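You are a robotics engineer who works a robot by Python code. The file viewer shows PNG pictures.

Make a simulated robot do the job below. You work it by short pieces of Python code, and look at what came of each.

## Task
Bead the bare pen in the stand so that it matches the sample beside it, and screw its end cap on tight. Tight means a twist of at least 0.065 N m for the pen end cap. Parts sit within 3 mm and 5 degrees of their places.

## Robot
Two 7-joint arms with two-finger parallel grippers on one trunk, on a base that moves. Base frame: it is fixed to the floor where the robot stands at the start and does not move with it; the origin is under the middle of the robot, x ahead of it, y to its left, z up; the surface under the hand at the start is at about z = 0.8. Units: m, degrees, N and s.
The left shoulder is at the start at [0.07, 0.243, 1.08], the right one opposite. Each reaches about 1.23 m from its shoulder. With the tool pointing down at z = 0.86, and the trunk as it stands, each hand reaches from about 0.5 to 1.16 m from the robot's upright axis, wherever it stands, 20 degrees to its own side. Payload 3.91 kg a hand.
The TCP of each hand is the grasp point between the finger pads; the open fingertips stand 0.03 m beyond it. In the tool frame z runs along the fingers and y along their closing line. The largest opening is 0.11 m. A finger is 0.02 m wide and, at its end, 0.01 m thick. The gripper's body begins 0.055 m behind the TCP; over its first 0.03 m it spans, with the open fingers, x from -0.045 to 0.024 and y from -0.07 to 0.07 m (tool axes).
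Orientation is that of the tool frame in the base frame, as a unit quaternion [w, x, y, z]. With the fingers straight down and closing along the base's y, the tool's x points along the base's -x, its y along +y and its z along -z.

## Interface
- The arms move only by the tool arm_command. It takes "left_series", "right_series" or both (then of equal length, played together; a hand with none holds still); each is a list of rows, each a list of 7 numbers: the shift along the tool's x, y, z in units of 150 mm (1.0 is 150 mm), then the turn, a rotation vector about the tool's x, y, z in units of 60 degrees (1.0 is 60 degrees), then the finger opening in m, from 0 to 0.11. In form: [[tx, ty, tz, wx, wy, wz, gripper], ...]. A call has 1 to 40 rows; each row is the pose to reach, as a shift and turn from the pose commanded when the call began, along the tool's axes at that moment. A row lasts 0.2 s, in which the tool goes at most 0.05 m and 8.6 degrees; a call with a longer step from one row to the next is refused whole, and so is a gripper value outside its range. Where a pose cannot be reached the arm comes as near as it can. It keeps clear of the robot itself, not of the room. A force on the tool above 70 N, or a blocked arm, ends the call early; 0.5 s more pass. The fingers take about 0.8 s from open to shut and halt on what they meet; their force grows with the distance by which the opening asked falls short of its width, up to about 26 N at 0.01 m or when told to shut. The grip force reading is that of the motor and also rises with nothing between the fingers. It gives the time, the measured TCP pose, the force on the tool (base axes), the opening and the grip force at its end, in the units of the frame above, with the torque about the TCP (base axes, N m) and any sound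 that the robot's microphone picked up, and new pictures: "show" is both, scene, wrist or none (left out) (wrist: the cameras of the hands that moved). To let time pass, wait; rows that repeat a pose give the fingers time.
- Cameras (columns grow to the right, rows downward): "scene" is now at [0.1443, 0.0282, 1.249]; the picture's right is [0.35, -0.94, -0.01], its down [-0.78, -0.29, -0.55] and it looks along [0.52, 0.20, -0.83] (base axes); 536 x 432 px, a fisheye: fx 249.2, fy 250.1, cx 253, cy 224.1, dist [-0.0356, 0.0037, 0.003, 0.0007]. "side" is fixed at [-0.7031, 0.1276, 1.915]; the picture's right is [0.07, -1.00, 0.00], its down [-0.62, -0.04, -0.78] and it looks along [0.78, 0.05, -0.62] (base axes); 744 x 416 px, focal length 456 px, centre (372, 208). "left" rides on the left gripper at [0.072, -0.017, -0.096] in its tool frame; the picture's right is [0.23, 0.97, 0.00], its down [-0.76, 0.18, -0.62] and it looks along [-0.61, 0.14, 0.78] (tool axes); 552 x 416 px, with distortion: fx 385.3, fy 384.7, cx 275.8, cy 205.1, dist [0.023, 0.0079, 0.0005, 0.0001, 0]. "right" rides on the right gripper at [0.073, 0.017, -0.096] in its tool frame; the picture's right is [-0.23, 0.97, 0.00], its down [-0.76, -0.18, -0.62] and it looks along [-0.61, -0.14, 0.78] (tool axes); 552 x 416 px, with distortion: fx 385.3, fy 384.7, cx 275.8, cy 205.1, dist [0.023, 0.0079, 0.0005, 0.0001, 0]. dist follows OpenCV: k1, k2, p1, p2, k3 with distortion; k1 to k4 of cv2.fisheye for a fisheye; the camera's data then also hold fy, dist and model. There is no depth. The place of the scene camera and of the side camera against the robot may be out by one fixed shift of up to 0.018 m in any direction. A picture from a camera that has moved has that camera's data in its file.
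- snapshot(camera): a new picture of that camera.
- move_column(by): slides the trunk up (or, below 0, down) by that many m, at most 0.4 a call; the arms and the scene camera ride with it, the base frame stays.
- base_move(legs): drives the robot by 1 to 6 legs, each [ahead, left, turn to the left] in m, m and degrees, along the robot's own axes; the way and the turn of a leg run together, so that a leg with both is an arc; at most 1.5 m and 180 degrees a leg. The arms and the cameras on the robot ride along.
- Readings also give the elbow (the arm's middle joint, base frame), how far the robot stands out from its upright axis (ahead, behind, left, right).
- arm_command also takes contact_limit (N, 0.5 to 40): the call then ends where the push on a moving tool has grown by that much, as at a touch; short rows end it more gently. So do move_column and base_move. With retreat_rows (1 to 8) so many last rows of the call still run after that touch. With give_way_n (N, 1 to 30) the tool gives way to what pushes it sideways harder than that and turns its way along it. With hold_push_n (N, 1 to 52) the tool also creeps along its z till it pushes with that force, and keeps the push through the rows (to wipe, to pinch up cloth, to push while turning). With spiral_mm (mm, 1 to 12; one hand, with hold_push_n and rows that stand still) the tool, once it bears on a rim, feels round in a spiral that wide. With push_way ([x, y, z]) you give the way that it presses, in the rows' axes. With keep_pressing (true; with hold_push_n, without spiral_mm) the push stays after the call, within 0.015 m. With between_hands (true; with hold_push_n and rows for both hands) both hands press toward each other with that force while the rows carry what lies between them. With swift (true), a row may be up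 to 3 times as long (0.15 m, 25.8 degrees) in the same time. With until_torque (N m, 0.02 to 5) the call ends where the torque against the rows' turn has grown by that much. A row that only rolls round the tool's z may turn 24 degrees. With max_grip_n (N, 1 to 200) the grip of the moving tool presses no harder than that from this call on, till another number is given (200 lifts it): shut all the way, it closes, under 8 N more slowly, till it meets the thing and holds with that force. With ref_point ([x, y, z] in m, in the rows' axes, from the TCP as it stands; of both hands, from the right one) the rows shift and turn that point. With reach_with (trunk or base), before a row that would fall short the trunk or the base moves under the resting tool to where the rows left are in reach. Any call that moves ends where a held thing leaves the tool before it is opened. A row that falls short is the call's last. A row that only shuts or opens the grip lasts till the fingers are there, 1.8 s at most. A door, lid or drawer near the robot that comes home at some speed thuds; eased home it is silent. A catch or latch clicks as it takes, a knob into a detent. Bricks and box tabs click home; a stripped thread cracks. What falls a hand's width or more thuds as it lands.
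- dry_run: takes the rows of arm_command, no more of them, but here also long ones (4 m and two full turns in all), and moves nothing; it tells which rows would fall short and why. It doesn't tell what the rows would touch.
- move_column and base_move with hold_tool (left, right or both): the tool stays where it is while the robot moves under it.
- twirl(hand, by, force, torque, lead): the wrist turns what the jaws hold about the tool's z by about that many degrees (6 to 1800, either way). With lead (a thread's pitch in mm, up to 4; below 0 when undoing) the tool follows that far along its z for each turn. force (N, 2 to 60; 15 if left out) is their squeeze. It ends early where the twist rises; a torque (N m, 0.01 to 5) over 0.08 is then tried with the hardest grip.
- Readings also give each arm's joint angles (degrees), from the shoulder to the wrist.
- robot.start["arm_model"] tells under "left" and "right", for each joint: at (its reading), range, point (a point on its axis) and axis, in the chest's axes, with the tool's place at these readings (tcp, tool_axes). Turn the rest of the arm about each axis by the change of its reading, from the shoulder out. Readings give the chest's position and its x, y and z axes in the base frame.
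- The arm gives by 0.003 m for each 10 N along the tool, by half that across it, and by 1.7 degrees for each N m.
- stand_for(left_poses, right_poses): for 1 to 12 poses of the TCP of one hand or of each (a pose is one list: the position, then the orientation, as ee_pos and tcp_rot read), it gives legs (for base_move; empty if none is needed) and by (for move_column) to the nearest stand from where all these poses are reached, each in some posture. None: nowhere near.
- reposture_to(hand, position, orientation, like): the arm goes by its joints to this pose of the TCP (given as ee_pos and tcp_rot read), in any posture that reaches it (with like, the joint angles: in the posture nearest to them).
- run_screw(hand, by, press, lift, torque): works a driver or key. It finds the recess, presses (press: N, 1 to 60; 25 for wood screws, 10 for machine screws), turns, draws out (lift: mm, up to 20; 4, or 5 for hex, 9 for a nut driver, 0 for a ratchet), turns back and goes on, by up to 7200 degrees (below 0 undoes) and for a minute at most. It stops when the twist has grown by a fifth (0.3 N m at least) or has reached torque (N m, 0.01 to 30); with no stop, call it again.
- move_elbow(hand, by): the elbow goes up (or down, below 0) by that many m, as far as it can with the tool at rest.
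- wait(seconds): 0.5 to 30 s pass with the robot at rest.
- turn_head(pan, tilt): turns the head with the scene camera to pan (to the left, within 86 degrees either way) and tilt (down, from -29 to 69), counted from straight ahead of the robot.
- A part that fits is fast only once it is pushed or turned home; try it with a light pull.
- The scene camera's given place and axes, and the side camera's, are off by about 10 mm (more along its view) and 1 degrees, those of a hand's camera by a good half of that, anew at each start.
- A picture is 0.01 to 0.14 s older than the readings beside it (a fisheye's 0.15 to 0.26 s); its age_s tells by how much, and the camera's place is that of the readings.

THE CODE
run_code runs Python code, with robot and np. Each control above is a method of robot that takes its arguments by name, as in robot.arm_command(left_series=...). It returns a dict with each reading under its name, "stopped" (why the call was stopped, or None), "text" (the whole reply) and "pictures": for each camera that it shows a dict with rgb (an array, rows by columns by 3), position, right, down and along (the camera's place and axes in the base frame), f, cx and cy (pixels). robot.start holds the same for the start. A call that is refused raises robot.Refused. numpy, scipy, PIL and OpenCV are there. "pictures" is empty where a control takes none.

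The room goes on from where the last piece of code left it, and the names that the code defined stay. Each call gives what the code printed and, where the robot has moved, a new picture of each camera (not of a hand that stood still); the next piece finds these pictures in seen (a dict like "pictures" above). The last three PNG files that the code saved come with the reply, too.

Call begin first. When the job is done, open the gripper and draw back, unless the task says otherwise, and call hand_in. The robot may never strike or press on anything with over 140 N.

Request:
begin()

```text
The code runs in /workdir/runs/start0.
clock: 0.0
left_ee_pos: [0.6383, 0.0521, 1.1798]
left_tcp_rot: [0.0, 0.0, 1.0, 0.002]
left_ft_force: [-0.2, 0.1, -0.3]
left_ft_torque: [0.0, -0.02, -0.02]
left_finger_gap: 0.1099
left_finger_force: 0.1
left_joint angles: [96.8, 31.6, -64.0, 110.0, -73.5, 115.2, -96.6]
left_elbow: [0.5457, 0.495, 1.1518]
right_ee_pos: [0.5733, -0.4728, 1.1928]
right_tcp_rot: [-0.002, 0.0, 1.0, 0.0]
right_ft_force: [-1.3, 0.9, 0.6]
right_ft_torque: [-0.03, 0.02, 0.01]
right_finger_gap: 0.1099
right_finger_force: 0.1
right_joint angles: [116.8, 75.5, -83.8, 114.9, -69.3, 115.5, -135.6]
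right_elbow: [0.2208, -0.7574, 1.159]
trunk travel left (down, up): [-0.525, 0.415]
robot x, y, heading: [-0.0014, 0.0054, -0.2]
stands out: [0.689, 0.27, 0.585, 0.845]
chest position: [0.0083, -0.0031, 1.0787]
chest axes: [[1.0, 0.0, -0.0083], [0.0, 1.0, 0.0027], [0.0083, -0.0027, 1.0]]
head pan, tilt: [20.6, 55.9]
at 0 s; pictures: scene, right, left, side
```

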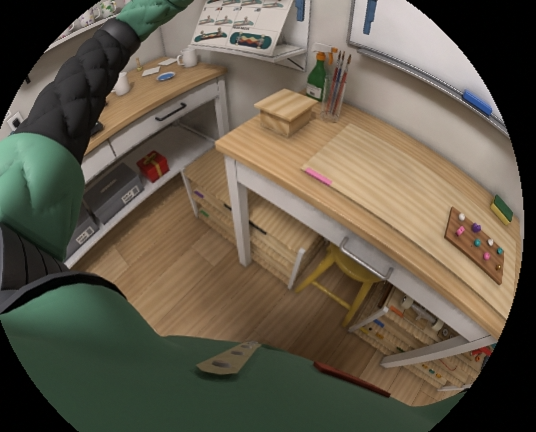

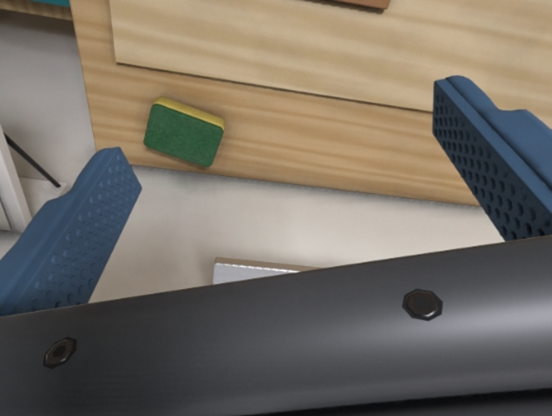

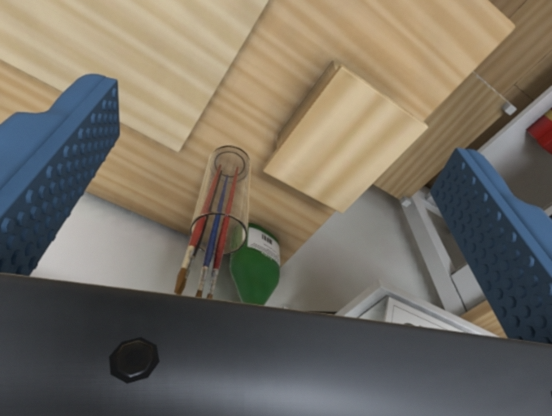

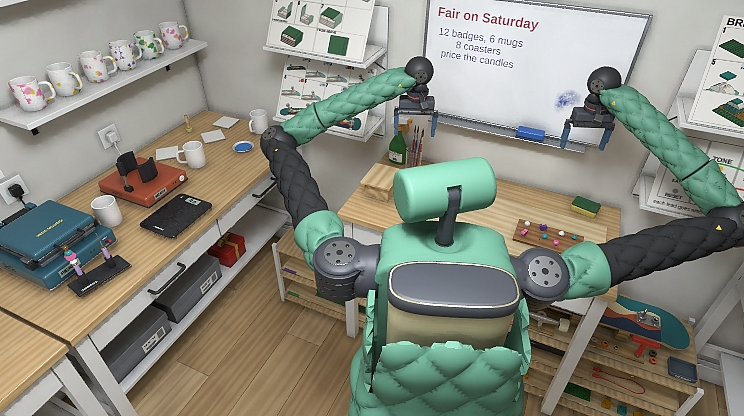

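```python
from PIL import Image
import cv2, os
print(robot.start.keys())
print(robot.start['arm_model'])
for k,v in robot.start['pictures'].items():
    print(k,{a:b for a,b in v.items() if a!='rgb'})
def crop(img,x0,y0,x1,y1,s,name):
    im=Image.fromarray(np.asarray(img)).crop((x0,y0,x1,y1))
    im=im.resize((int((x1-x0)*s),int((y1-y0)*s)),Image.BICUBIC)
    im.save(name)
P=robot.start['pictures']
crop(P['side']['rgb'],0,180,220,340,5,'a.png')
crop(P['side']['rgb'],480,180,640,280,6,'b.png')
crop(P['scene']['rgb'],420,180,536,300,7,'c.png')
```

```text
dict_keys(['stopped', 'text', 'clock', 'left_ee_pos', 'left_tcp_rot', 'left_ft_force', 'left_ft_torque', 'left_finger_gap', 'left_finger_force', 'left_joint angles', 'left_elbow', 'right_ee_pos', 'right_tcp_rot', 'right_ft_force', 'right_ft_torque', 'right_finger_gap', 'right_finger_force', 'right_joint angles', 'right_elbow', 'trunk travel left (down, up)', 'robot x, y, heading', 'stands out', 'chest position', 'chest axes', 'head pan, tilt', 'pictures', 'arm_model'])
{'left': {'at': [96.83, 31.57, -63.95, 110.0, -73.53, 115.18, -96.56], 'range': [[-66.0, 170.0], [-23.0, 147.0], [-147.0, 147.0], [2.0, 144.0], [-164.0, 164.0], [-115.0, 115.0], [-172.0, 172.0]], 'point': [[0.0611, 0.1588, 0.0008], [0.0611, 0.2454, 0.0006], [0.1982, 0.3304, 0.0179], [0.5333, 0.5003, 0.0769], [0.5835, 0.3656, 0.1557], [0.6164, 0.061, 0.302], [0.6173, 0.0608, 0.247]], 'axis': [[0.0, -1.0, 0.0027], [-0.1271, 0.0027, 0.9919], [-0.8451, -0.5238, -0.1069], [0.3422, -0.3765, -0.8609], [-0.0969, 0.8972, -0.4308], [0.9933, 0.1146, 0.0153], [-0.0159, 0.0043, 0.9999]], 'slides': [False, False, False, False, False, False, False], 'tcp': [0.6194, 0.0602, 0.112], 'tool_axes': [[-0.9999, -0.0003, -0.0159], [-0.0002, 1.0, -0.0043], [0.0159, -0.0043, -0.9999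]]}, 'right': {'at': [116.75, 75.53, -83.77, 114.89, -69.27, 115.48, -135.57], 'range': [[-66.0, 170.0], [-23.0, 147.0], [-147.0, 147.0], [2.0, 144.0], [-164.0, 164.0], [-115.0, 115.0], [-172.0, 172.0]], 'point': [[0.0611, -0.153, 0.0017], [0.0611, -0.2396, 0.0019], [0.0971, -0.3966, 0.0209], [0.2112, -0.7538, 0.085], [0.3331, -0.6812, 0.1672], [0.5497, -0.466, 0.3156], [0.5505, -0.4662, 0.2606]], 'axis': [[0.0, -1.0, 0.0027], [0.4575, -0.0024, -0.8892], [0.2222, -0.968, 0.1169], [-0.5482, -0.0248, 0.836], [0.6379, 0.634, 0.4371], [-0.6999, 0.7141, -0.0143], [0.0156, -0.0048, -0.9999]], 'slides': [False, False, False, False, False, False, False], 'tcp': [0.5526, -0.4669, 0.1256], 'tool_axes': [[-0.9999, -0.0001, -0.0156], [0.0, 1.0, -0.0048], [0.0156, -0.0048, -0.9999]]}}
scene {'position': array([0.1443, 0.0282, 1.249 ]), 'right': array([ 0.3525, -0.9358, -0.0054]), 'down': array([-0.7798, -0.2905, -0.5546]), 'along': array([ 0.5174,  0.1997, -0.8321]), 'f': 249.2, 'cx': 253.0, 'cy': 224.1, 'fy': 250.1, 'dist': array([-0.0356,  0.0037,  0.003 ,  0.0007]), 'model': 'fisheye', 'age_s': 0.25}
right {'position': array([ 0.5001, -0.4574,  1.2877]), 'right': array([0.2272, 0.9739, 0.0014]), 'down': array([ 0.7619, -0.1785,  0.6226]), 'along': array([ 0.6066, -0.1404, -0.7825]), 'f': 385.3, 'cx': 275.8, 'cy': 205.1, 'fy': 384.7, 'dist': array([0.023 , 0.0079, 0.0005, 0.0001, 0.    ]), 'model': 'radial', 'age_s': 0.031}
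left {'position': array([0.5662, 0.0371, 1.2761]), 'right': array([-0.2271,  0.9739,  0.0013]), 'down': array([0.7622, 0.1769, 0.6226]), 'along': array([ 0.6061,  0.1423, -0.7826]), 'f': 385.3, 'cx': 275.8, 'cy': 205.1, 'fy': 384.7, 'dist': array([0.023 , 0.0079, 0.0005, 0.0001, 0.    ]), 'model': 'radial', 'age_s': 0.025}
side {'position': array([-0.7031,  0.1276,  1.915 ]), 'right': array([ 0.069 , -0.9976,  0.    ]), 'down': array([-0.6229, -0.0431, -0.7811]), 'along': array([ 0.7793,  0.0539, -0.6244]), 'f': 456.3, 'cx': 372.0, 'cy': 208.0, 'age_s': 0.044}
at 0 s; pictures: a.png, b.png, c.png
```

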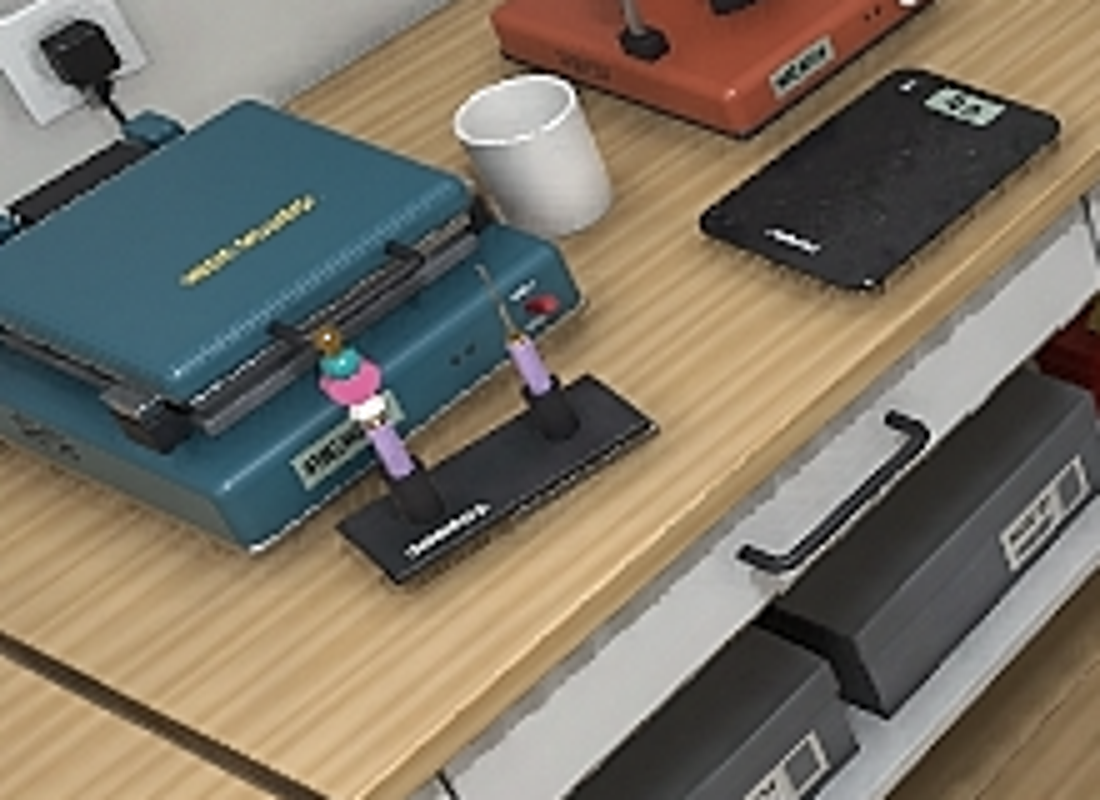

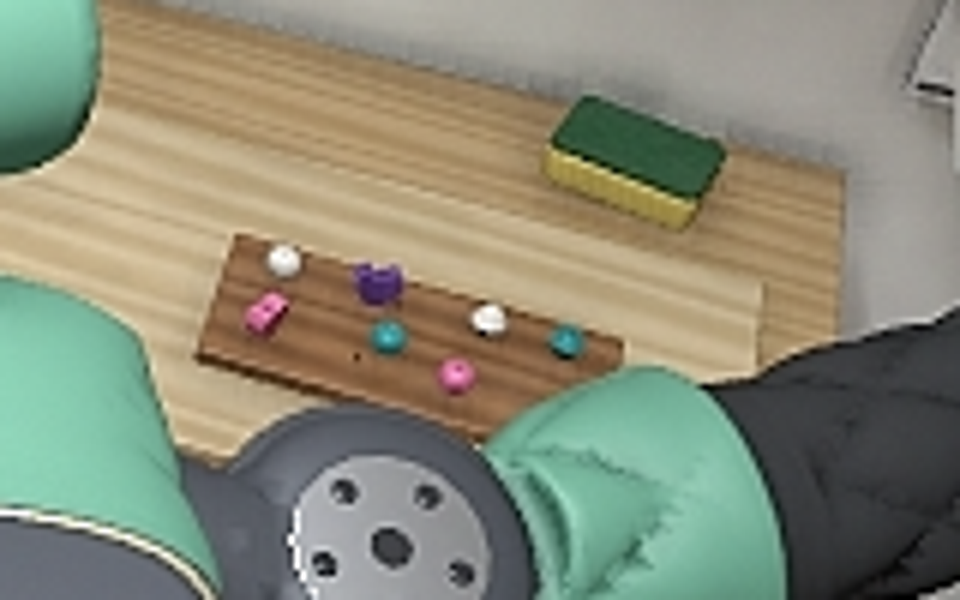

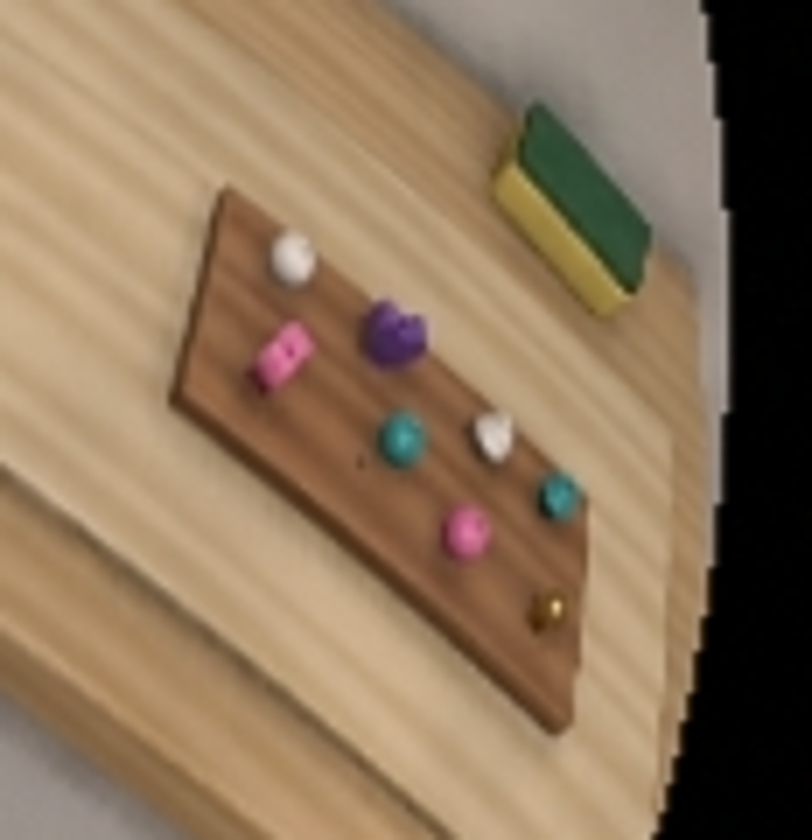

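```python
from scipy.spatial.transform import Rotation as Rot
import time, pickle
np.set_printoptions(precision=4,suppress=True,linewidth=160)
def Kof(c): return np.array([[c['f'],0,c['cx']],[0,c.get('fy',c['f']),c['cy']],[0,0,1.]])
def camR(c):
    M=np.array([c['right'],c['down'],c['along']],float).T
    U,_,Vt=np.linalg.svd(M); return U@Vt
def undist(c,uv):
    uv=np.array(uv,float).reshape(-1,1,2)
    if c.get('model')=='fisheye':
        return cv2.fisheye.undistortPoints(uv,Kof(c),np.array(c['dist'],float)).reshape(-1,2)
    d=np.array(c.get('dist',[0,0,0,0,0]),float)
    return cv2.undistortPoints(uv,Kof(c),d).reshape(-1,2)
def ray(c,uv):
    n=undist(c,uv)[0]; d=camR(c)@np.array([n[0],n[1],1.]); return np.array(c['position'],float),d/np.linalg.norm(d)
def onz(c,uv,z):
    o,d=ray(c,uv); return o+d*(z-o[2])/d[2]
def proj(c,X):
    X=np.array(X,float).reshape(-1,3); Y=(X-np.array(c['position']))@camR(c)
    if c.get('model')=='fisheye':
        return cv2.fisheye.projectPoints(Y.reshape(-1,1,3),np.zeros(3),np.zeros(3),Kof(c),np.array(c['dist'],float))[0].reshape(-1,2)
    return cv2.projectPoints(Y,np.zeros(3),np.zeros(3),Kof(c),np.array(c.get('dist',[0,0,0,0,0]),float))[0].reshape(-1,2)
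def tri(obs):
    A=np.zeros((3,3));b=np.zeros(3);rs=[ray(c,uv) for c,uv in obs]
    for o,d in rs:
        M=np.eye(3)-np.outer(d,d);A+=M;b+=M@o
    X=np.linalg.solve(A,b)
    return X,[float(np.linalg.norm(np.cross(X-o,d))) for o,d in rs]
s=P['side'];sc=P['scene']
for n,uv in dict(sample=(84,282),bare=(111,265),c1=(79,296),c2=(131,266),edge1=(80,345),edge2=(220,212),edge3=(274,165),edge4=(66,346)).items():
    print(n,onz(s,uv,0.8))
print(tri([(s,(480+283/6,180+260/6)),(sc,(420+293/7,180+258/7))]))
print(tri([(s,(480+456/6,180+376/6)),(sc,(420+466/7,180+532/7))]))
for n,uv in dict(dl=(216,146),dr=(500,335),gold=(498,267),back=(312,100)).items(): print(n,onz(sc,uv,0.8))
r=robot.turn_head(pan=86,tilt=35)
print(r['text'])
```

```text
sample [0.2391 1.132  0.8   ]
bare [0.3193 1.0838 0.8   ]
c1 [0.1814 1.1148 0.8   ]
c2 [0.3194 1.014  0.8   ]
edge1 [0.0084 1.0095 0.8   ]
edge2 [0.6231 0.8091 0.8   ]
edge3 [0.9633 0.6787 0.8   ]
edge4 [0.0025 1.0473 0.8   ]
(array([ 0.5165, -0.3174,  0.9156]), [0.011973593910615851, 0.011973593910615794])
(array([ 0.4464, -0.4025,  0.9001]), [0.014721579138384556, 0.014721579138384578])
dl [0.6399 0.3322 0.8   ]
dr [ 0.3238 -0.5931  0.8   ]
gold [ 0.5357 -0.606   0.8   ]
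back [1.0449 0.1246 0.8   ]
clock: 1.8
left_ee_pos: [0.6381, 0.0525, 1.1794]
left_tcp_rot: [-0.001, 0.0, 1.0, 0.002]
left_ft_force: [0.7, 0.6, -0.1]
left_ft_torque: [-0.03, 0.03, 0.0]
left_finger_gap: 0.1099
left_finger_force: 0.1
left_joint angles: [96.8, 31.6, -64.0, 110.0, -73.5, 115.2, -96.5]
left_elbow: [0.5457, 0.495, 1.1518]
right_ee_pos: [0.5729, -0.4726, 1.193]
right_tcp_rot: [-0.002, 0.0, 1.0, 0.0]
right_ft_force: [-0.4, 1.4, 0.7]
right_ft_torque: [-0.03, 0.01, 0.0]
right_finger_gap: 0.1099
right_finger_force: 0.0
right_joint angles: [116.8, 75.5, -83.8, 114.9, -69.2, 115.5, -135.5]
right_elbow: [0.2208, -0.7574, 1.159]
trunk travel left (down, up): [-0.525, 0.415]
robot x, y, heading: [-0.0014, 0.0054, -0.2]
stands out: [0.689, 0.27, 0.585, 0.845]
chest position: [0.0083, -0.0031, 1.0787]
chest axes: [[1.0, 0.0, -0.0082], [0.0, 1.0, 0.0027], [0.0082, -0.0027, 1.0]]
head pan, tilt: [86.0, 35.1]
at 2 s; pictures: scene, side
```

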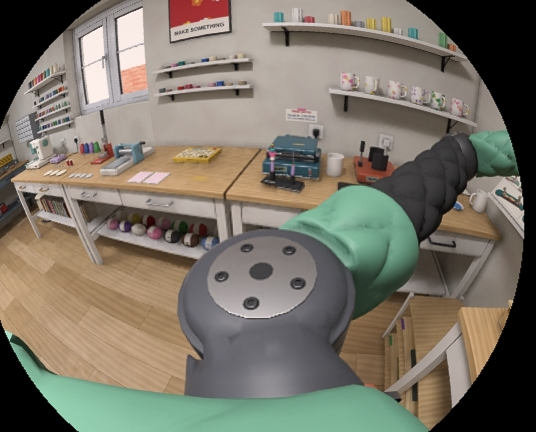

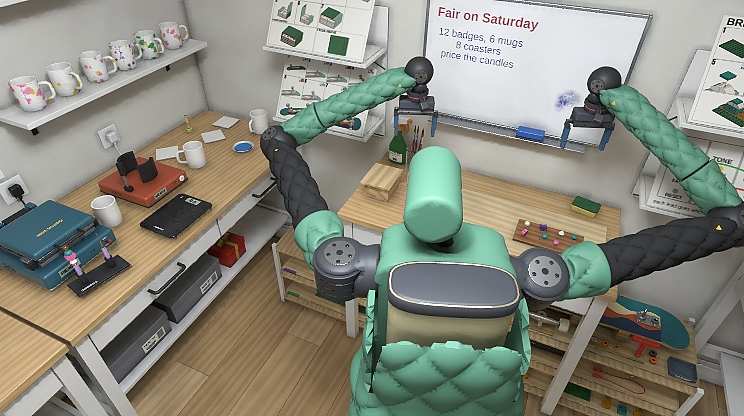

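```python
S={'r':r}
def upd(r):
    S['r']=r; return r
def q2R(q): return Rot.from_quat([q[1],q[2],q[3],q[0]]).as_matrix()
def R2q(R):
    q=Rot.from_matrix(R).as_quat(); return [float(q[3]),float(q[0]),float(q[1]),float(q[2])]
def pose(h,r=None):
    r=r or S['r']; return np.array(r[h+'_ee_pos'],float),q2R(r[h+'_tcp_rot'])
def Rz(a): return Rot.from_euler('z',a,degrees=True).as_matrix()
def Ry(a): return Rot.from_euler('y',a,degrees=True).as_matrix()
def Rx(a): return Rot.from_euler('x',a,degrees=True).as_matrix()
D0=np.diag([-1.,1,-1])
def down(yaw,pitch=0):
    # yaw: heading toward which the camera looks; pitch>0 tips the fingers forward
    return Rz(yaw)@Ry(-pitch)@D0
G={'left':0.11,'right':0.11}
def rows_to(h,p,R,g=None,step=0.03,astep=7,n=None,hold=0):
    p0,R0=pose(h); g=G[h] if g is None else g
    d=R0.T@(np.array(p,float)-p0); w=Rot.from_matrix(R0.T@R).as_rotvec(degrees=True)
    if n is None: n=max(1,int(np.ceil(max(np.linalg.norm(d)/step,np.linalg.norm(w)/astep))))
    rows=[[*(d*(i+1)/n/0.15),*(w*(i+1)/n/60),g] for i in range(n)]
    rows+= [rows[-1]]*hold
    return [[float(x) for x in r_] for r_ in rows]
def brief(r,h):
    p,R=pose(h,r)
    print(h,'t',r['clock'],'p',p,'z',R[:,2],'yaw %.1f'%np.degrees(np.arctan2(-R[1,0],-R[0,0])),'F',r[h+'_ft_force'],'T',r[h+'_ft_torque'],'gap',r[h+'_finger_gap'],r[h+'_finger_force'],'stop',r['stopped'])
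def go(h,p,R=None,g=None,step=0.03,astep=7,hold=0,quiet=False,**kw):
    if R is None: R=pose(h)[1]
    rows=rows_to(h,p,R,g,step,astep,hold=hold)
    if g is not None: G[h]=g
    r=upd(robot.arm_command(**{h+'_series':rows},**kw))
    if not quiet: brief(r,h)
    return r
def dry(h,p,R):
    r=robot.dry_run(**{h+'_series':rows_to(h,p,R)}); print(r['text']); return r
r=upd(robot.turn_head(pan=-30,tilt=45))
r=upd(robot.move_column(by=0.15)); print(r['text'])
dry('right',[0.56,-0.46,1.0],down(-19))
```

```text
clock: 6.6
left_ee_pos: [0.6399, 0.053, 1.3301]
left_tcp_rot: [-0.001, 0.0, 1.0, 0.002]
left_ft_force: [0.1, -0.8, -0.3]
left_ft_torque: [-0.02, 0.01, 0.01]
left_finger_gap: 0.1099
left_finger_force: 0.1
left_joint angles: [96.7, 31.6, -63.9, 110.1, -73.5, 115.2, -96.5]
left_elbow: [0.5424, 0.4952, 1.3001]
right_ee_pos: [0.5726, -0.4735, 1.3423]
right_tcp_rot: [-0.002, 0.0, 1.0, 0.0]
right_ft_force: [-0.2, 0.6, 0.4]
right_ft_torque: [0.01, 0.02, 0.0]
right_finger_gap: 0.1099
right_finger_force: 0.0
right_joint angles: [116.3, 75.6, -83.3, 115.0, -69.2, 115.6, -135.5]
right_elbow: [0.2206, -0.7566, 1.3092]
trunk travel left (down, up): [-0.675, 0.265]
robot x, y, heading: [-0.0014, 0.0054, -0.2]
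stands out: [0.69, 0.27, 0.584, 0.846]
chest position: [0.0107, -0.0043, 1.2294]
chest axes: [[1.0, 0.0, -0.0084], [0.0, 1.0, 0.0028], [0.0084, -0.0028, 1.0]]
head pan, tilt: [-30.1, 45.1]
every row is in reach
at 7 s; pictures: scene, right, left, side
```

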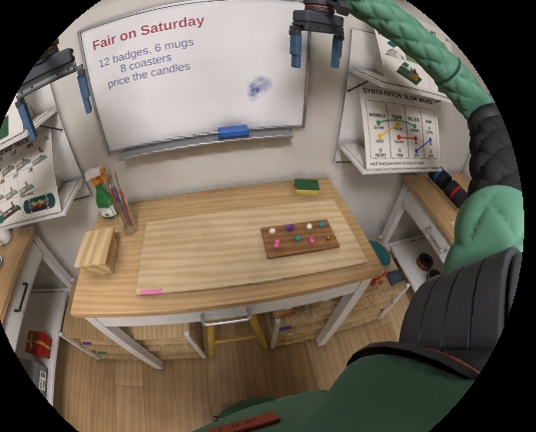

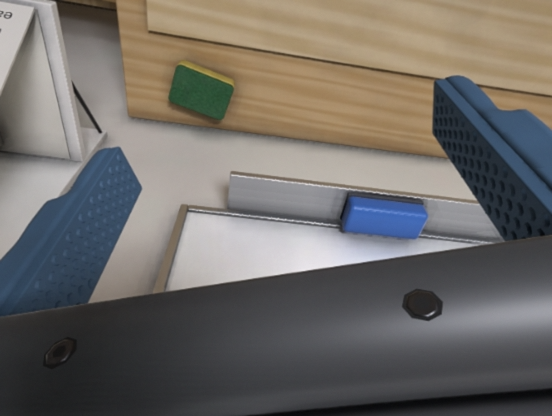

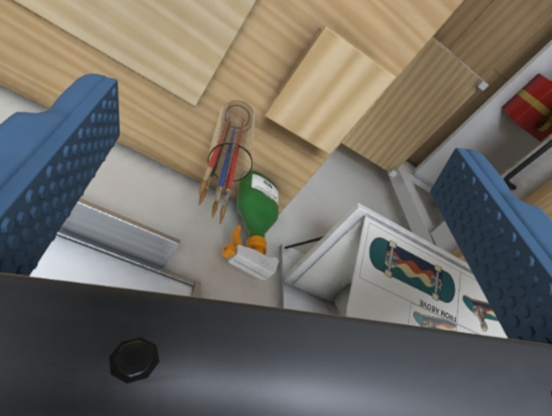

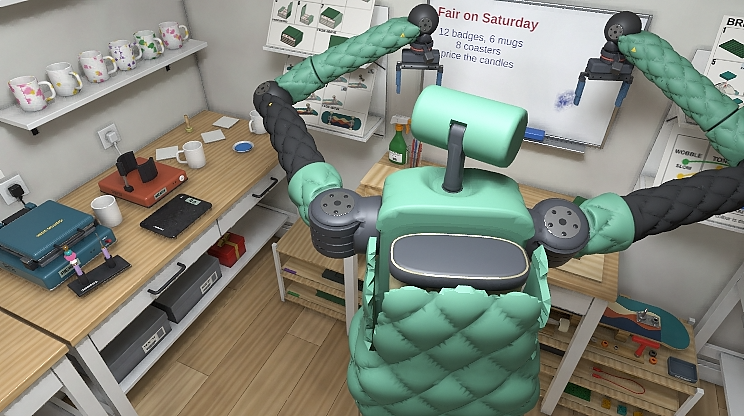

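```python
c=seen['scene']
for uv in [(272,231),(290,228),(309,226),(322,224),(277,244),(297,238),(312,241),(329,238)]: print(onz(c,uv,0.82))
r=go('right',[0.53,-0.43,1.0],down(-19),show='wrist')
print(r['right_joint angles'],r['right_elbow'])
def up(c,name,s=2,rot=True):
    im=Image.fromarray(c['rgb']); 
    if rot: im=im.rotate(180)
    im.resize((im.width*s,im.height*s),Image.BICUBIC).save(name)
up(r['pictures']['right'],'a.png',rot=False)
```

```text
[ 0.6007 -0.3894  0.82  ]
[ 0.5817 -0.449   0.82  ]
[ 0.5562 -0.5116  0.82  ]
[ 0.5402 -0.5583  0.82  ]
[ 0.5462 -0.3727  0.82  ]
[ 0.5341 -0.4428  0.82  ]
[ 0.4985 -0.4777  0.82  ]
[ 0.4784 -0.5363  0.82  ]
right t 9.9 p [ 0.5316 -0.4293  1.0006] z [ 0.0039 -0.0007 -1.    ] yaw -18.9 F [-0.4, 0.3, 0.3] T [0.02, -0.02, -0.01] gap 0.1099 0.0 stop None
[97.3, 83.8, -101.6, 132.7, -93.1, 86.0, -112.3] [0.1651, -0.778, 1.2307]
at 10 s; pictures: scene, right, side, a.png
```

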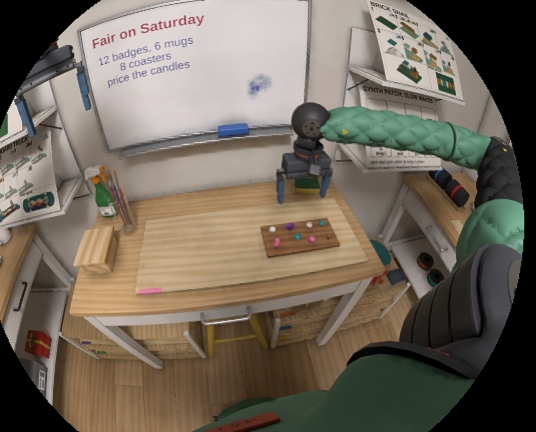

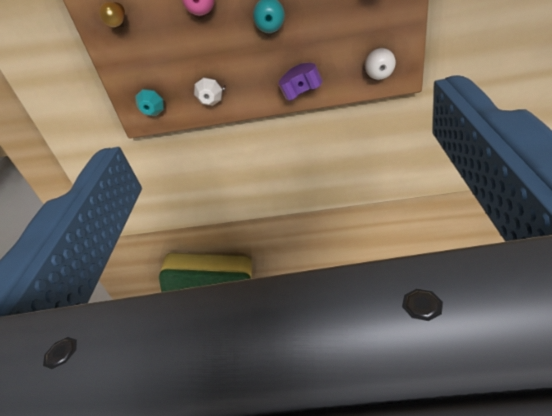

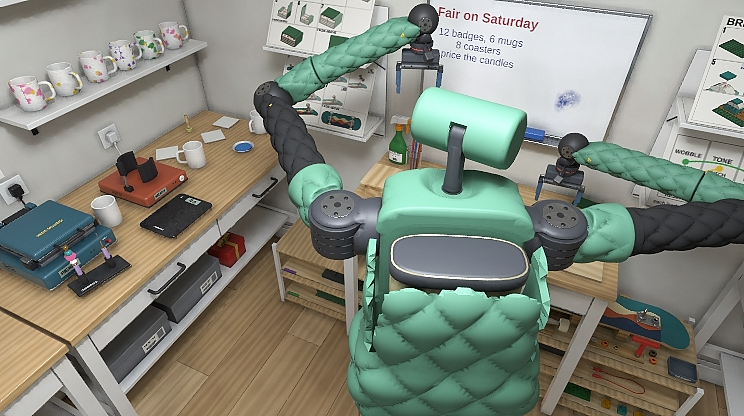

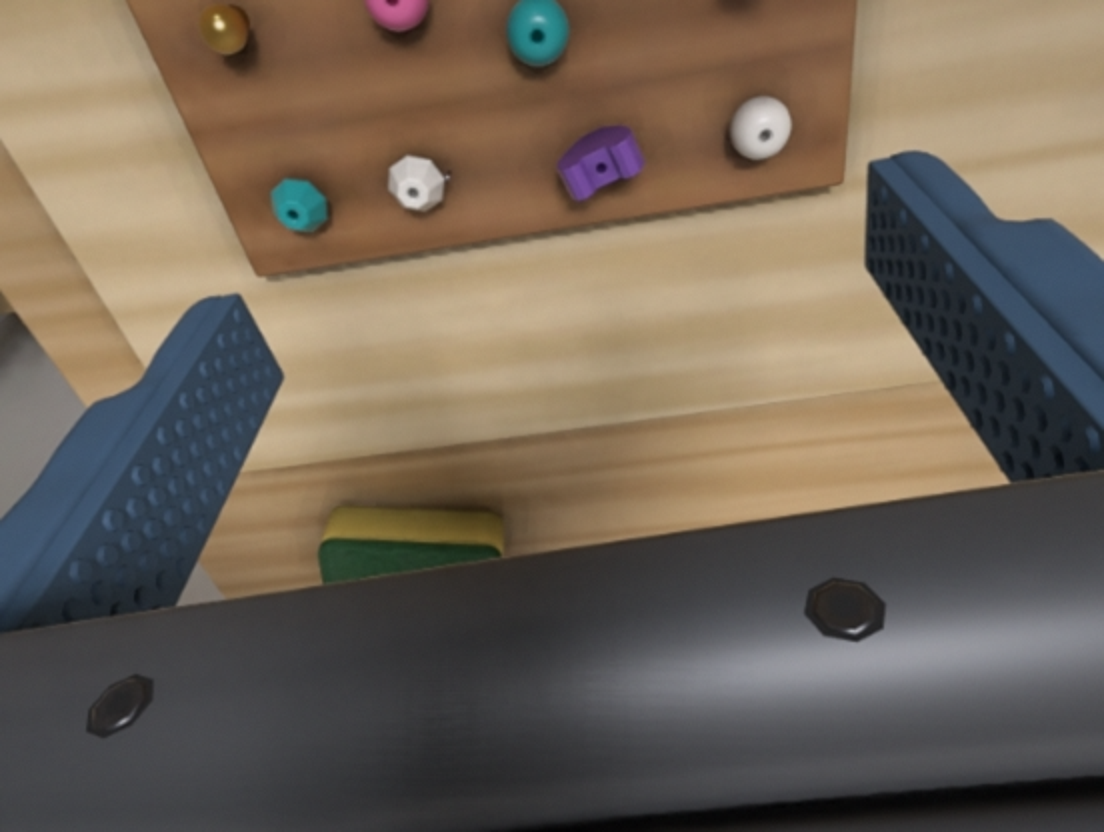

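```python
CAMP={'left':np.array([0.072,-0.017,-0.096]),'right':np.array([0.073,0.017,-0.096])}
# nominal camera in tool frame from readings
def cam_in_tool(h,r):
    p,R=pose(h,r);c=r['pictures'][h]
    return R.T@(np.array(c['position'])-p), R.T@camR(c)
NOM={h:cam_in_tool(h,robot.start) for h in('left','right')}
print(NOM)
def viewpose(h,X,R,dist,uv=(276,130)):
    t,Rc=NOM[h]; d=np.array([(uv[0]-275.8)/385.3,(uv[1]-205.1)/384.7,1.]);d/=np.linalg.norm(d)
    return np.array(X)-R@(t+Rc@d*dist)
V=[]
def grab(h,store=None):
    r=upd(robot.wait(seconds=0.5))
    r2=robot.snapshot(camera=h)
    c=dict(r2['pictures'][h]); c['p'],c['R']=pose(h,r); c['h']=h; c['gap']=r[h+'_finger_gap']; c['joints']=r[h+'_joint angles']
    if store is not None: store.append(c)
    return c
B=np.array([0.545,-0.465,0.82])
for yaw,pit,dist in [(-19,0,0.28),(-19,0,0.22),(-55,0,0.26),(15,0,0.26),(-19,-20,0.26)]:
    R=down(yaw,pit);p=viewpose('right',B,R,dist);print(p); dry('right',p,R)
print(robot.snapshot(camera='right').keys())
```

```text
{'left': (array([ 0.0721, -0.0146, -0.0964]), array([[ 0.2271, -0.7623, -0.6061],
       [ 0.9739,  0.1794,  0.1392],
       [ 0.0026, -0.6219,  0.7831]])), 'right': (array([ 0.0736,  0.0154, -0.0946]), array([[-0.2271, -0.7594, -0.6097],
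       [ 0.9739, -0.1786, -0.1404],
       [-0.0023, -0.6257,  0.7801]]))}
[ 0.499  -0.4349  0.9733]
every row is in reach
[ 0.5227 -0.4496  0.9202]
every row is in reach
[ 0.529  -0.4222  0.9556]
every row is in reach
[ 0.4993 -0.4654  0.9556]
every row is in reach
[ 0.5533 -0.4558  0.9626]
every row is in reach
dict_keys(['stopped', 'text', 'taken', 'pictures'])
at 10 s; pictures: scene, side
```

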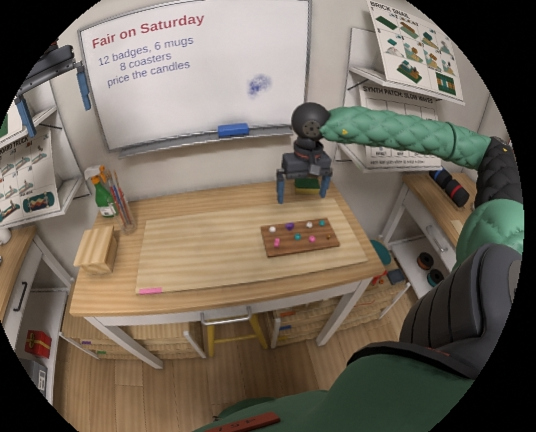

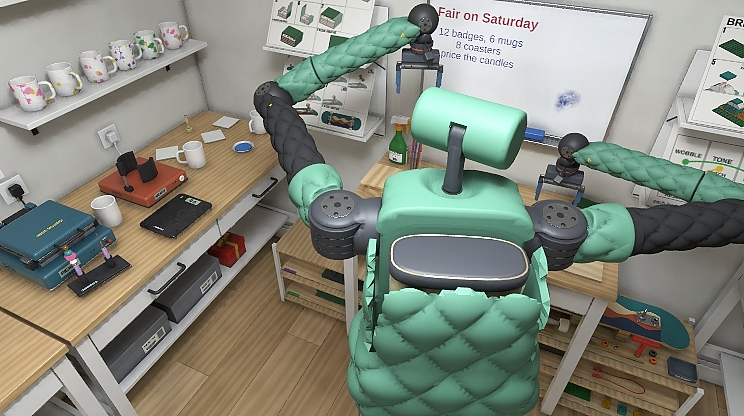

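```python
def sheet(cs,name,cols=2,s=1):
    ims=[c['rgb'] if isinstance(c,dict) else c for c in cs]
    H,W=ims[0].shape[:2];rows=(len(ims)+cols-1)//cols
    A=np.zeros((H*rows,W*cols,3),np.uint8)
    for i,im in enumerate(ims): A[(i//cols)*H:(i//cols)*H+im.shape[0],(i%cols)*W:(i%cols)*W+im.shape[1]]=im[:H,:W]
    im=Image.fromarray(A)
    if s!=1: im=im.resize((int(im.width*s),int(im.height*s)),Image.BICUBIC)
    im.save(name)
grab('right',V)
for yaw,pit,dist in [(-19,0,0.28),(-19,0,0.225),(-60,0,0.26),(-40,-20,0.25),(-19,-25,0.26),(20,0,0.26),(0,15,0.26)]:
    R=down(yaw,pit);p=viewpose('right',B,R,dist)
    r=go('right',p,R); c=grab('right',V)
    print('   cmd',p,'cam in tool',c['R'].T@(c['position']-c['p']),Rot.from_matrix(NOM['right'][1].T@c['R'].T@camR(c)).as_rotvec(degrees=True),r['right_elbow'])
sheet(V[:4],'a.png');sheet(V[4:],'b.png')
```

```text
right t 11.3 p [ 0.4989 -0.4339  0.9753] z [-0.0016  0.0023 -1.    ] yaw -19.0 F [0.3, -0.4, -0.2] T [-0.01, -0.04, -0.02] gap 0.1099 0.1 stop None
   cmd [ 0.499  -0.4349  0.9733] cam in tool [ 0.0716  0.0155 -0.095 ] [ 0.2186 -0.0456 -0.2233] [0.1353, -0.7805, 1.2211]
right t 12.6 p [ 0.5221 -0.4491  0.9238] z [ 0.0023  0.0016 -1.    ] yaw -18.9 F [-0.3, 0.0, 0.2] T [0.03, 0.0, -0.01] gap 0.1099 0.1 stop None
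   cmd [ 0.5207 -0.4484  0.9246] cam in tool [ 0.0719  0.0155 -0.0953] [ 0.1716 -0.2236 -0.0568] [0.153, -0.7779, 1.2184]
right t 14.6 p [ 0.5325 -0.4202  0.955 ] z [ 0.0035 -0.002  -1.    ] yaw -60.3 F [1.1, -0.3, -0.3] T [0.01, 0.01, 0.0] gap 0.1099 0.1 stop None
   cmd [ 0.5328 -0.421   0.9556] cam in tool [ 0.0713  0.0165 -0.0959] [ 0.2212 -0.19   -0.0202] [0.1791, -0.7746, 1.2233]
right t 16.6 p [ 0.5558 -0.4616  0.9525] z [-0.2693  0.2214 -0.9373] yaw -40.0 F [-0.5, 0.0, -0.5] T [0.0, -0.02, -0.03] gap 0.1099 0.2 stop None
   cmd [ 0.5563 -0.461   0.9527] cam in tool [ 0.0726  0.0168 -0.0945] [ 0.0852 -0.079  -0.0274] [0.1862, -0.7757, 1.2235]
right t 18.2 p [ 0.5664 -0.4598  0.9622] z [-0.3948  0.1393 -0.9081] yaw -18.9 F [1.0, -0.3, 0.6] T [-0.02, 0.02, 0.03] gap 0.1099 0.0 stop None
   cmd [ 0.565  -0.4598  0.9616] cam in tool [ 0.0729  0.016  -0.0954] [ 0.2454 -0.1356 -0.029 ] [0.2255, -0.7601, 1.221]
right t 20.6 p [ 0.4986 -0.4693  0.9584] z [-0.0009 -0.0063 -1.    ] yaw 20.0 F [-0.3, 0.4, 0.5] T [0.01, -0.03, 0.0] gap 0.1099 0.1 stop None
   cmd [ 0.4996 -0.4694  0.9556] cam in tool [ 0.0731  0.015  -0.094 ] [ 0.2015 -0.2177 -0.0157] [0.1107, -0.7836, 1.2281]
right t 22.3 p [ 0.4678 -0.4525  0.9395] z [ 0.2598  0.0097 -0.9656] yaw -0.2 F [0.5, 0.9, 0.1] T [-0.02, -0.05, 0.03] gap 0.1099 0.1 stop None
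   cmd [ 0.4672 -0.4536  0.9396] cam in tool [ 0.0738  0.0151 -0.0936] [ 0.2074  0.0185 -0.2159] [0.0524, -0.7827, 1.233]
at 23 s; pictures: scene, right, side, a.png, b.png
```

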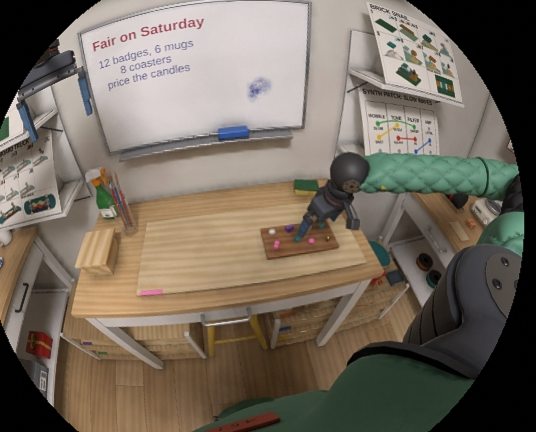

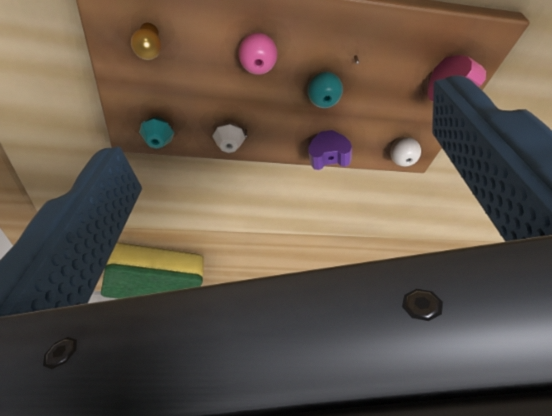

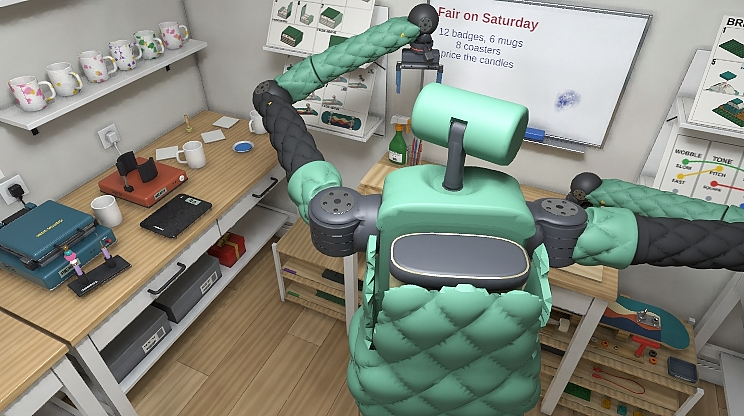

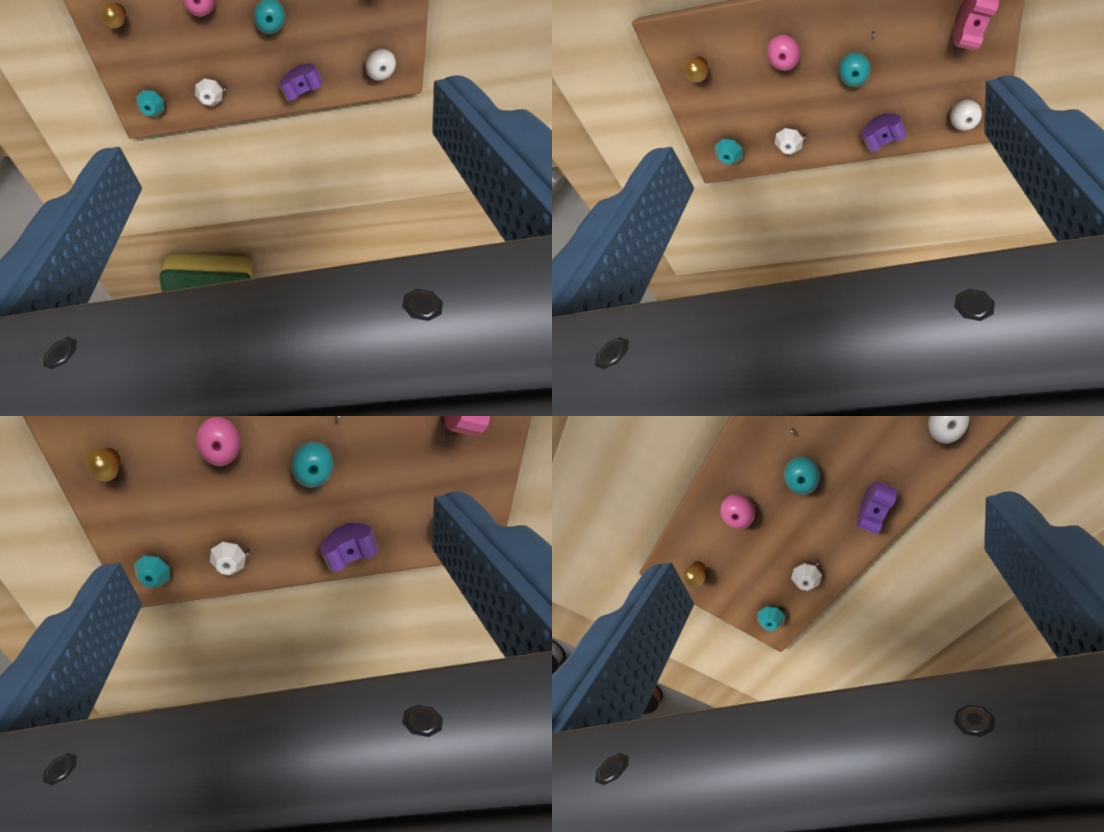

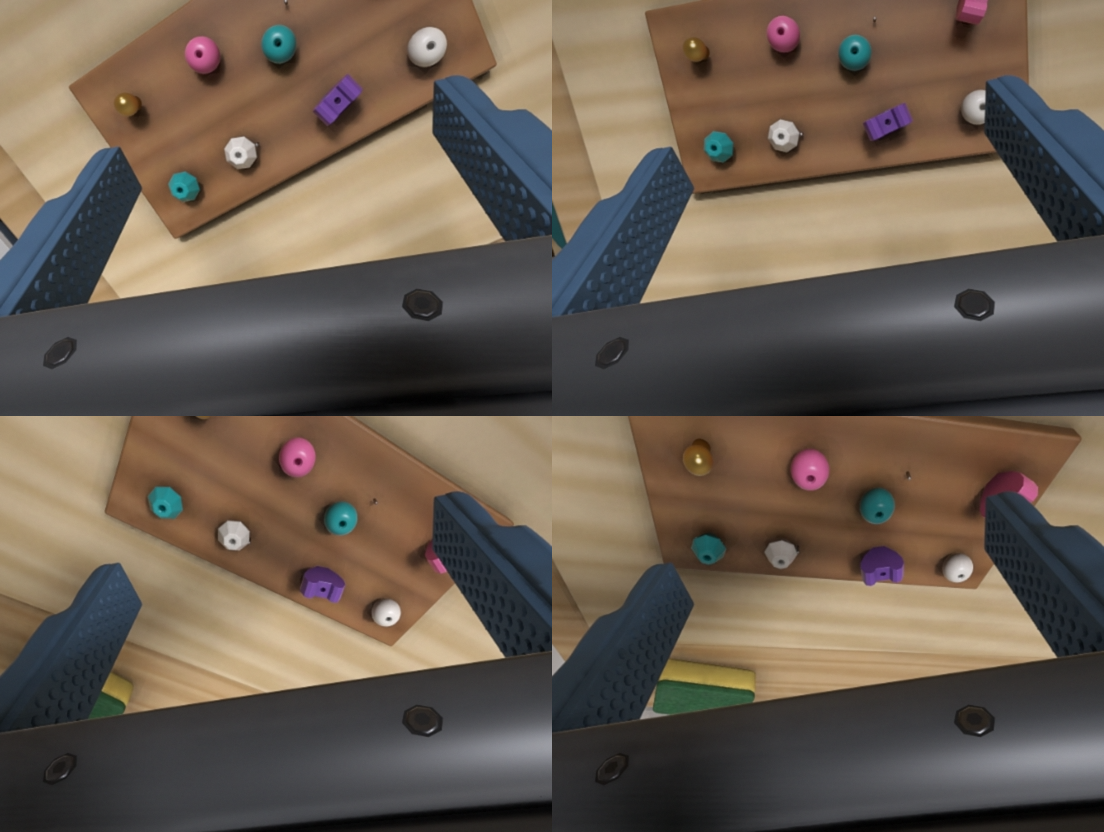

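```python
from scipy.optimize import least_squares
init={ # view: {name:uv}
0:dict(tr=(268,18),tf=(147,107),wf=(207,96),pu=(301,84),wr=(383,67)),
1:dict(pr=(230,56),tr=(303,75),tf=(174,157),wf=(235,146),pu=(334,135),wr=(416,120),ph=(428,23)),
2:dict(pr=(216,29),tr=(313,53),tf=(149,162),wf=(226,149),pu=(350,135)),
3:dict(pr=(183,100),tr=(249,65),tf=(216,207),wf=(253,167),pu=(324,94),wr=(399,11)),
4:dict(pr=(199,53),tr=(277,42),tf=(181,189),wf=(238,153),pu=(337,100),wr=(430,45)),
5:dict(pr=(229,33),tr=(302,52),tf=(163,148),wf=(229,136),pu=(335,121),wr=(429,106)),
6:dict(pr=(298,45),tr=(342,107),tf=(162,91),wf=(233,125),pu=(323,173),wr=(389,202)),
7:dict(pr=(258,62),tr=(327,98),tf=(154,142),wf=(229,146),pu=(331,157),wr=(409,159)),
}
def blob(c,uv,rad=5):
    g=c['rgb'].astype(float).max(2); uv=np.array(uv,float)
    for it in range(4):
        x0,y0=int(round(uv[0])),int(round(uv[1])); n=rad+2
        ys,xs=np.mgrid[max(0,y0-n):y0+n+1,x0-n:x0+n+1]; pt=g[ys,xs]; d=np.hypot(xs-uv[0],ys-uv[1])
        bg=np.median(pt[(d>rad-0.7)&(d<rad+0.8)]); mn=pt[d<rad].min()
        w=np.clip((bg-pt)/(bg-mn)-0.25,0,0.4)*(d<rad+0.3)
        uv=np.array([(w*xs).sum()/w.sum(),(w*ys).sum()/w.sum()])
    return uv
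OBS=[]
tiles=[]
for i,dd in init.items():
    for n,uv in dd.items():
        u=blob(V[i],uv,5 if i!=2 else 6); OBS.append((i,n,u))
def campose(c,x,src):
    if src=='cam':
        R=camR(c); return np.array(c['position'])+R@x[:3], R@Rot.from_rotvec(x[3:6]).as_matrix()
    t,Rc=NOM[c['h']]; R=c['R']@Rc
    return c['p']+c['R']@t+R@x[:3], R@Rot.from_rotvec(x[3:6]).as_matrix()
def withpose(c,o,R):
    d=dict(c); d['position']=o; d['right'],d['down'],d['along']=R.T; return d
def ba(V,OBS,src):
    names=sorted({n for _,n,_ in OBS})
    X0=[tri([(V[i],u) for i,n_,u in OBS if n_==n])[0] for n in names]
    def f(x):
        cs={i:withpose(V[i],*campose(V[i],x,src)) for i in {o[0] for o in OBS}}
        return np.concatenate([proj(cs[i],x[6+3*names.index(n):9+3*names.index(n)])[0]-u for i,n,u in OBS])
    so=least_squares(f,np.concatenate([np.zeros(6),np.ravel(X0)]),x_scale=0.001)
    sig=np.sqrt((so.fun**2).sum()/(len(so.fun)-len(so.x))); cov=np.linalg.pinv(so.jac.T@so.jac)*sig**2
    print(src,'rms',sig,'t mm',so.x[:3]*1000,'rot',np.degrees(so.x[3:6]),'sd',np.sqrt(np.diag(cov))[:3]*1000,np.degrees(np.sqrt(np.diag(cov))[3:6]))
    return so,{n:so.x[6+3*k:9+3*k] for k,n in enumerate(names)}
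OB=[o for o in OBS if o[1]!='ph']
for src in('cam','tcp'):
    so,X=ba(V,OB,src); print(X)
    for i in range(8): print(i,np.array([so.fun[2*k:2*k+2] for k,o in enumerate(OB) if o[0]==i]).mean(0),np.array([so.fun[2*k:2*k+2] for k,o in enumerate(OB) if o[0]==i]).std(0))
```

```text
cam rms 0.9973317136142129 t mm [ 2.2875  7.0571 -6.1515] rot [-0.0616  0.0221 -0.2592] sd [1.2971 1.1379 2.3107] [0.2587 0.3395 0.4455]
{'pr': array([ 0.4877, -0.4593,  0.838 ]), 'pu': array([ 0.567 , -0.4296,  0.8422]), 'tf': array([ 0.5241, -0.5356,  0.8387]), 'tr': array([ 0.5204, -0.4265,  0.8382]), 'wf': array([ 0.5405, -0.4927,  0.8387]), 'wr': array([ 0.5884, -0.3763,  0.839 ])}
0 [0.1058 0.0059] [0.4214 0.1687]
1 [ 0.0127 -0.2553] [0.18   0.1586]
2 [-0.1452 -0.1872] [0.354 0.281]
3 [ 0.6852 -0.9294] [0.327  0.2856]
4 [0.0759 0.4754] [0.3973 0.1308]
5 [-1.8299  0.3425] [1.6731 0.2037]
6 [ 1.0973 -0.4208] [0.1229 0.1861]
7 [0.0256 0.988 ] [0.0712 0.3228]
tcp rms 1.0072692221393567 t mm [2.5342 3.4549 6.0495] rot [ 0.1282  0.4108 -0.8992] sd [1.2052 1.0699 2.2139] [0.2503 0.3317 0.4517]
{'pr': array([ 0.4896, -0.4579,  0.8363]), 'pu': array([ 0.5649, -0.4287,  0.8401]), 'tf': array([ 0.5253, -0.5305,  0.8367]), 'tr': array([ 0.5203, -0.4263,  0.8365]), 'wf': array([ 0.5404, -0.4893,  0.8368]), 'wr': array([ 0.5847, -0.3776,  0.8373])}
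0 [0.0919 0.3262] [0.2563 0.0778]
1 [0.0805 0.7651] [0.3134 0.2466]
2 [-0.4665  0.7844] [0.2708 0.0933]
3 [-0.5163 -0.0242] [0.6047 0.2758]
4 [ 1.4842 -0.3074] [0.4401 0.2093]
5 [-1.3    -0.3951] [1.6392 0.2684]
6 [0.5656 0.1804] [0.3107 0.2429]
7 [-0.0055 -1.1203] [0.2607 0.3873]
at 23 s; pictures: none, as the robot has not moved
```

```python
r=go('right',[0.535,-0.46,0.94],down(-19)); grab('right',V)
def roll(h,deg,n=None,**kw):
    n=n or max(1,int(np.ceil(abs(deg)/12)))
    r=upd(robot.arm_command(**{h+'_series':[[0,0,0,0,0,deg*(i+1)/n/60,G[h]] for i in range(n)]},**kw)); return r
for k in range(5):
    r=roll('right',45); brief(r,'right'); print(r['right_joint angles']); grab('right',V)
sheet(V[8:14],'a.png')
```

```text
right t 24.0 p [ 0.5363 -0.4602  0.9399] z [ 0.0016 -0.0023 -1.    ] yaw -19.0 F [-0.1, 0.2, -0.7] T [0.01, 0.01, -0.02] gap 0.1099 0.1 stop None
right t 25.8 p [ 0.5338 -0.4602  0.9382] z [ 0.004  -0.0049 -1.    ] yaw -63.9 F [-0.5, 0.3, -0.2] T [0.03, -0.02, 0.05] gap 0.1099 0.1 stop None
[81.5, 85.1, -94.6, 129.3, -99.7, 80.3, -71.0]
right t 27.4 p [ 0.5343 -0.4614  0.9379] z [-0.0005 -0.0028 -1.    ] yaw -109.1 F [-0.1, 0.6, 0.1] T [-0.01, 0.0, 0.02] gap 0.1099 0.1 stop None
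[79.0, 85.1, -91.9, 129.2, -99.6, 80.6, -26.0]
right t 29.4 p [ 0.5347 -0.4619  0.9382] z [ 0.0033 -0.0054 -1.    ] yaw -153.9 F [-1.0, -0.5, -0.5] T [-0.01, -0.03, 0.02] gap 0.1099 0.1 stop None
[76.9, 85.1, -90.3, 129.2, -100.2, 80.4, 19.0]
right t 31.0 p [ 0.5344 -0.4616  0.9376] z [ 0.0013 -0.0043 -1.    ] yaw 160.9 F [0.9, -0.6, -0.8] T [0.01, -0.01, 0.0] gap 0.1099 0.0 stop None
[74.5, 85.0, -87.7, 129.1, -100.0, 80.7, 64.0]
right t 32.7 p [ 0.5341 -0.4613  0.9383] z [ 0.0013 -0.0055 -1.    ] yaw 115.8 F [0.0, -0.2, 0.3] T [-0.04, 0.01, 0.0] gap 0.1099 0.1 stop None
[72.1, 84.9, -85.2, 129.1, -100.1, 80.8, 109.0]
at 33 s; pictures: scene, right, side, a.png
```

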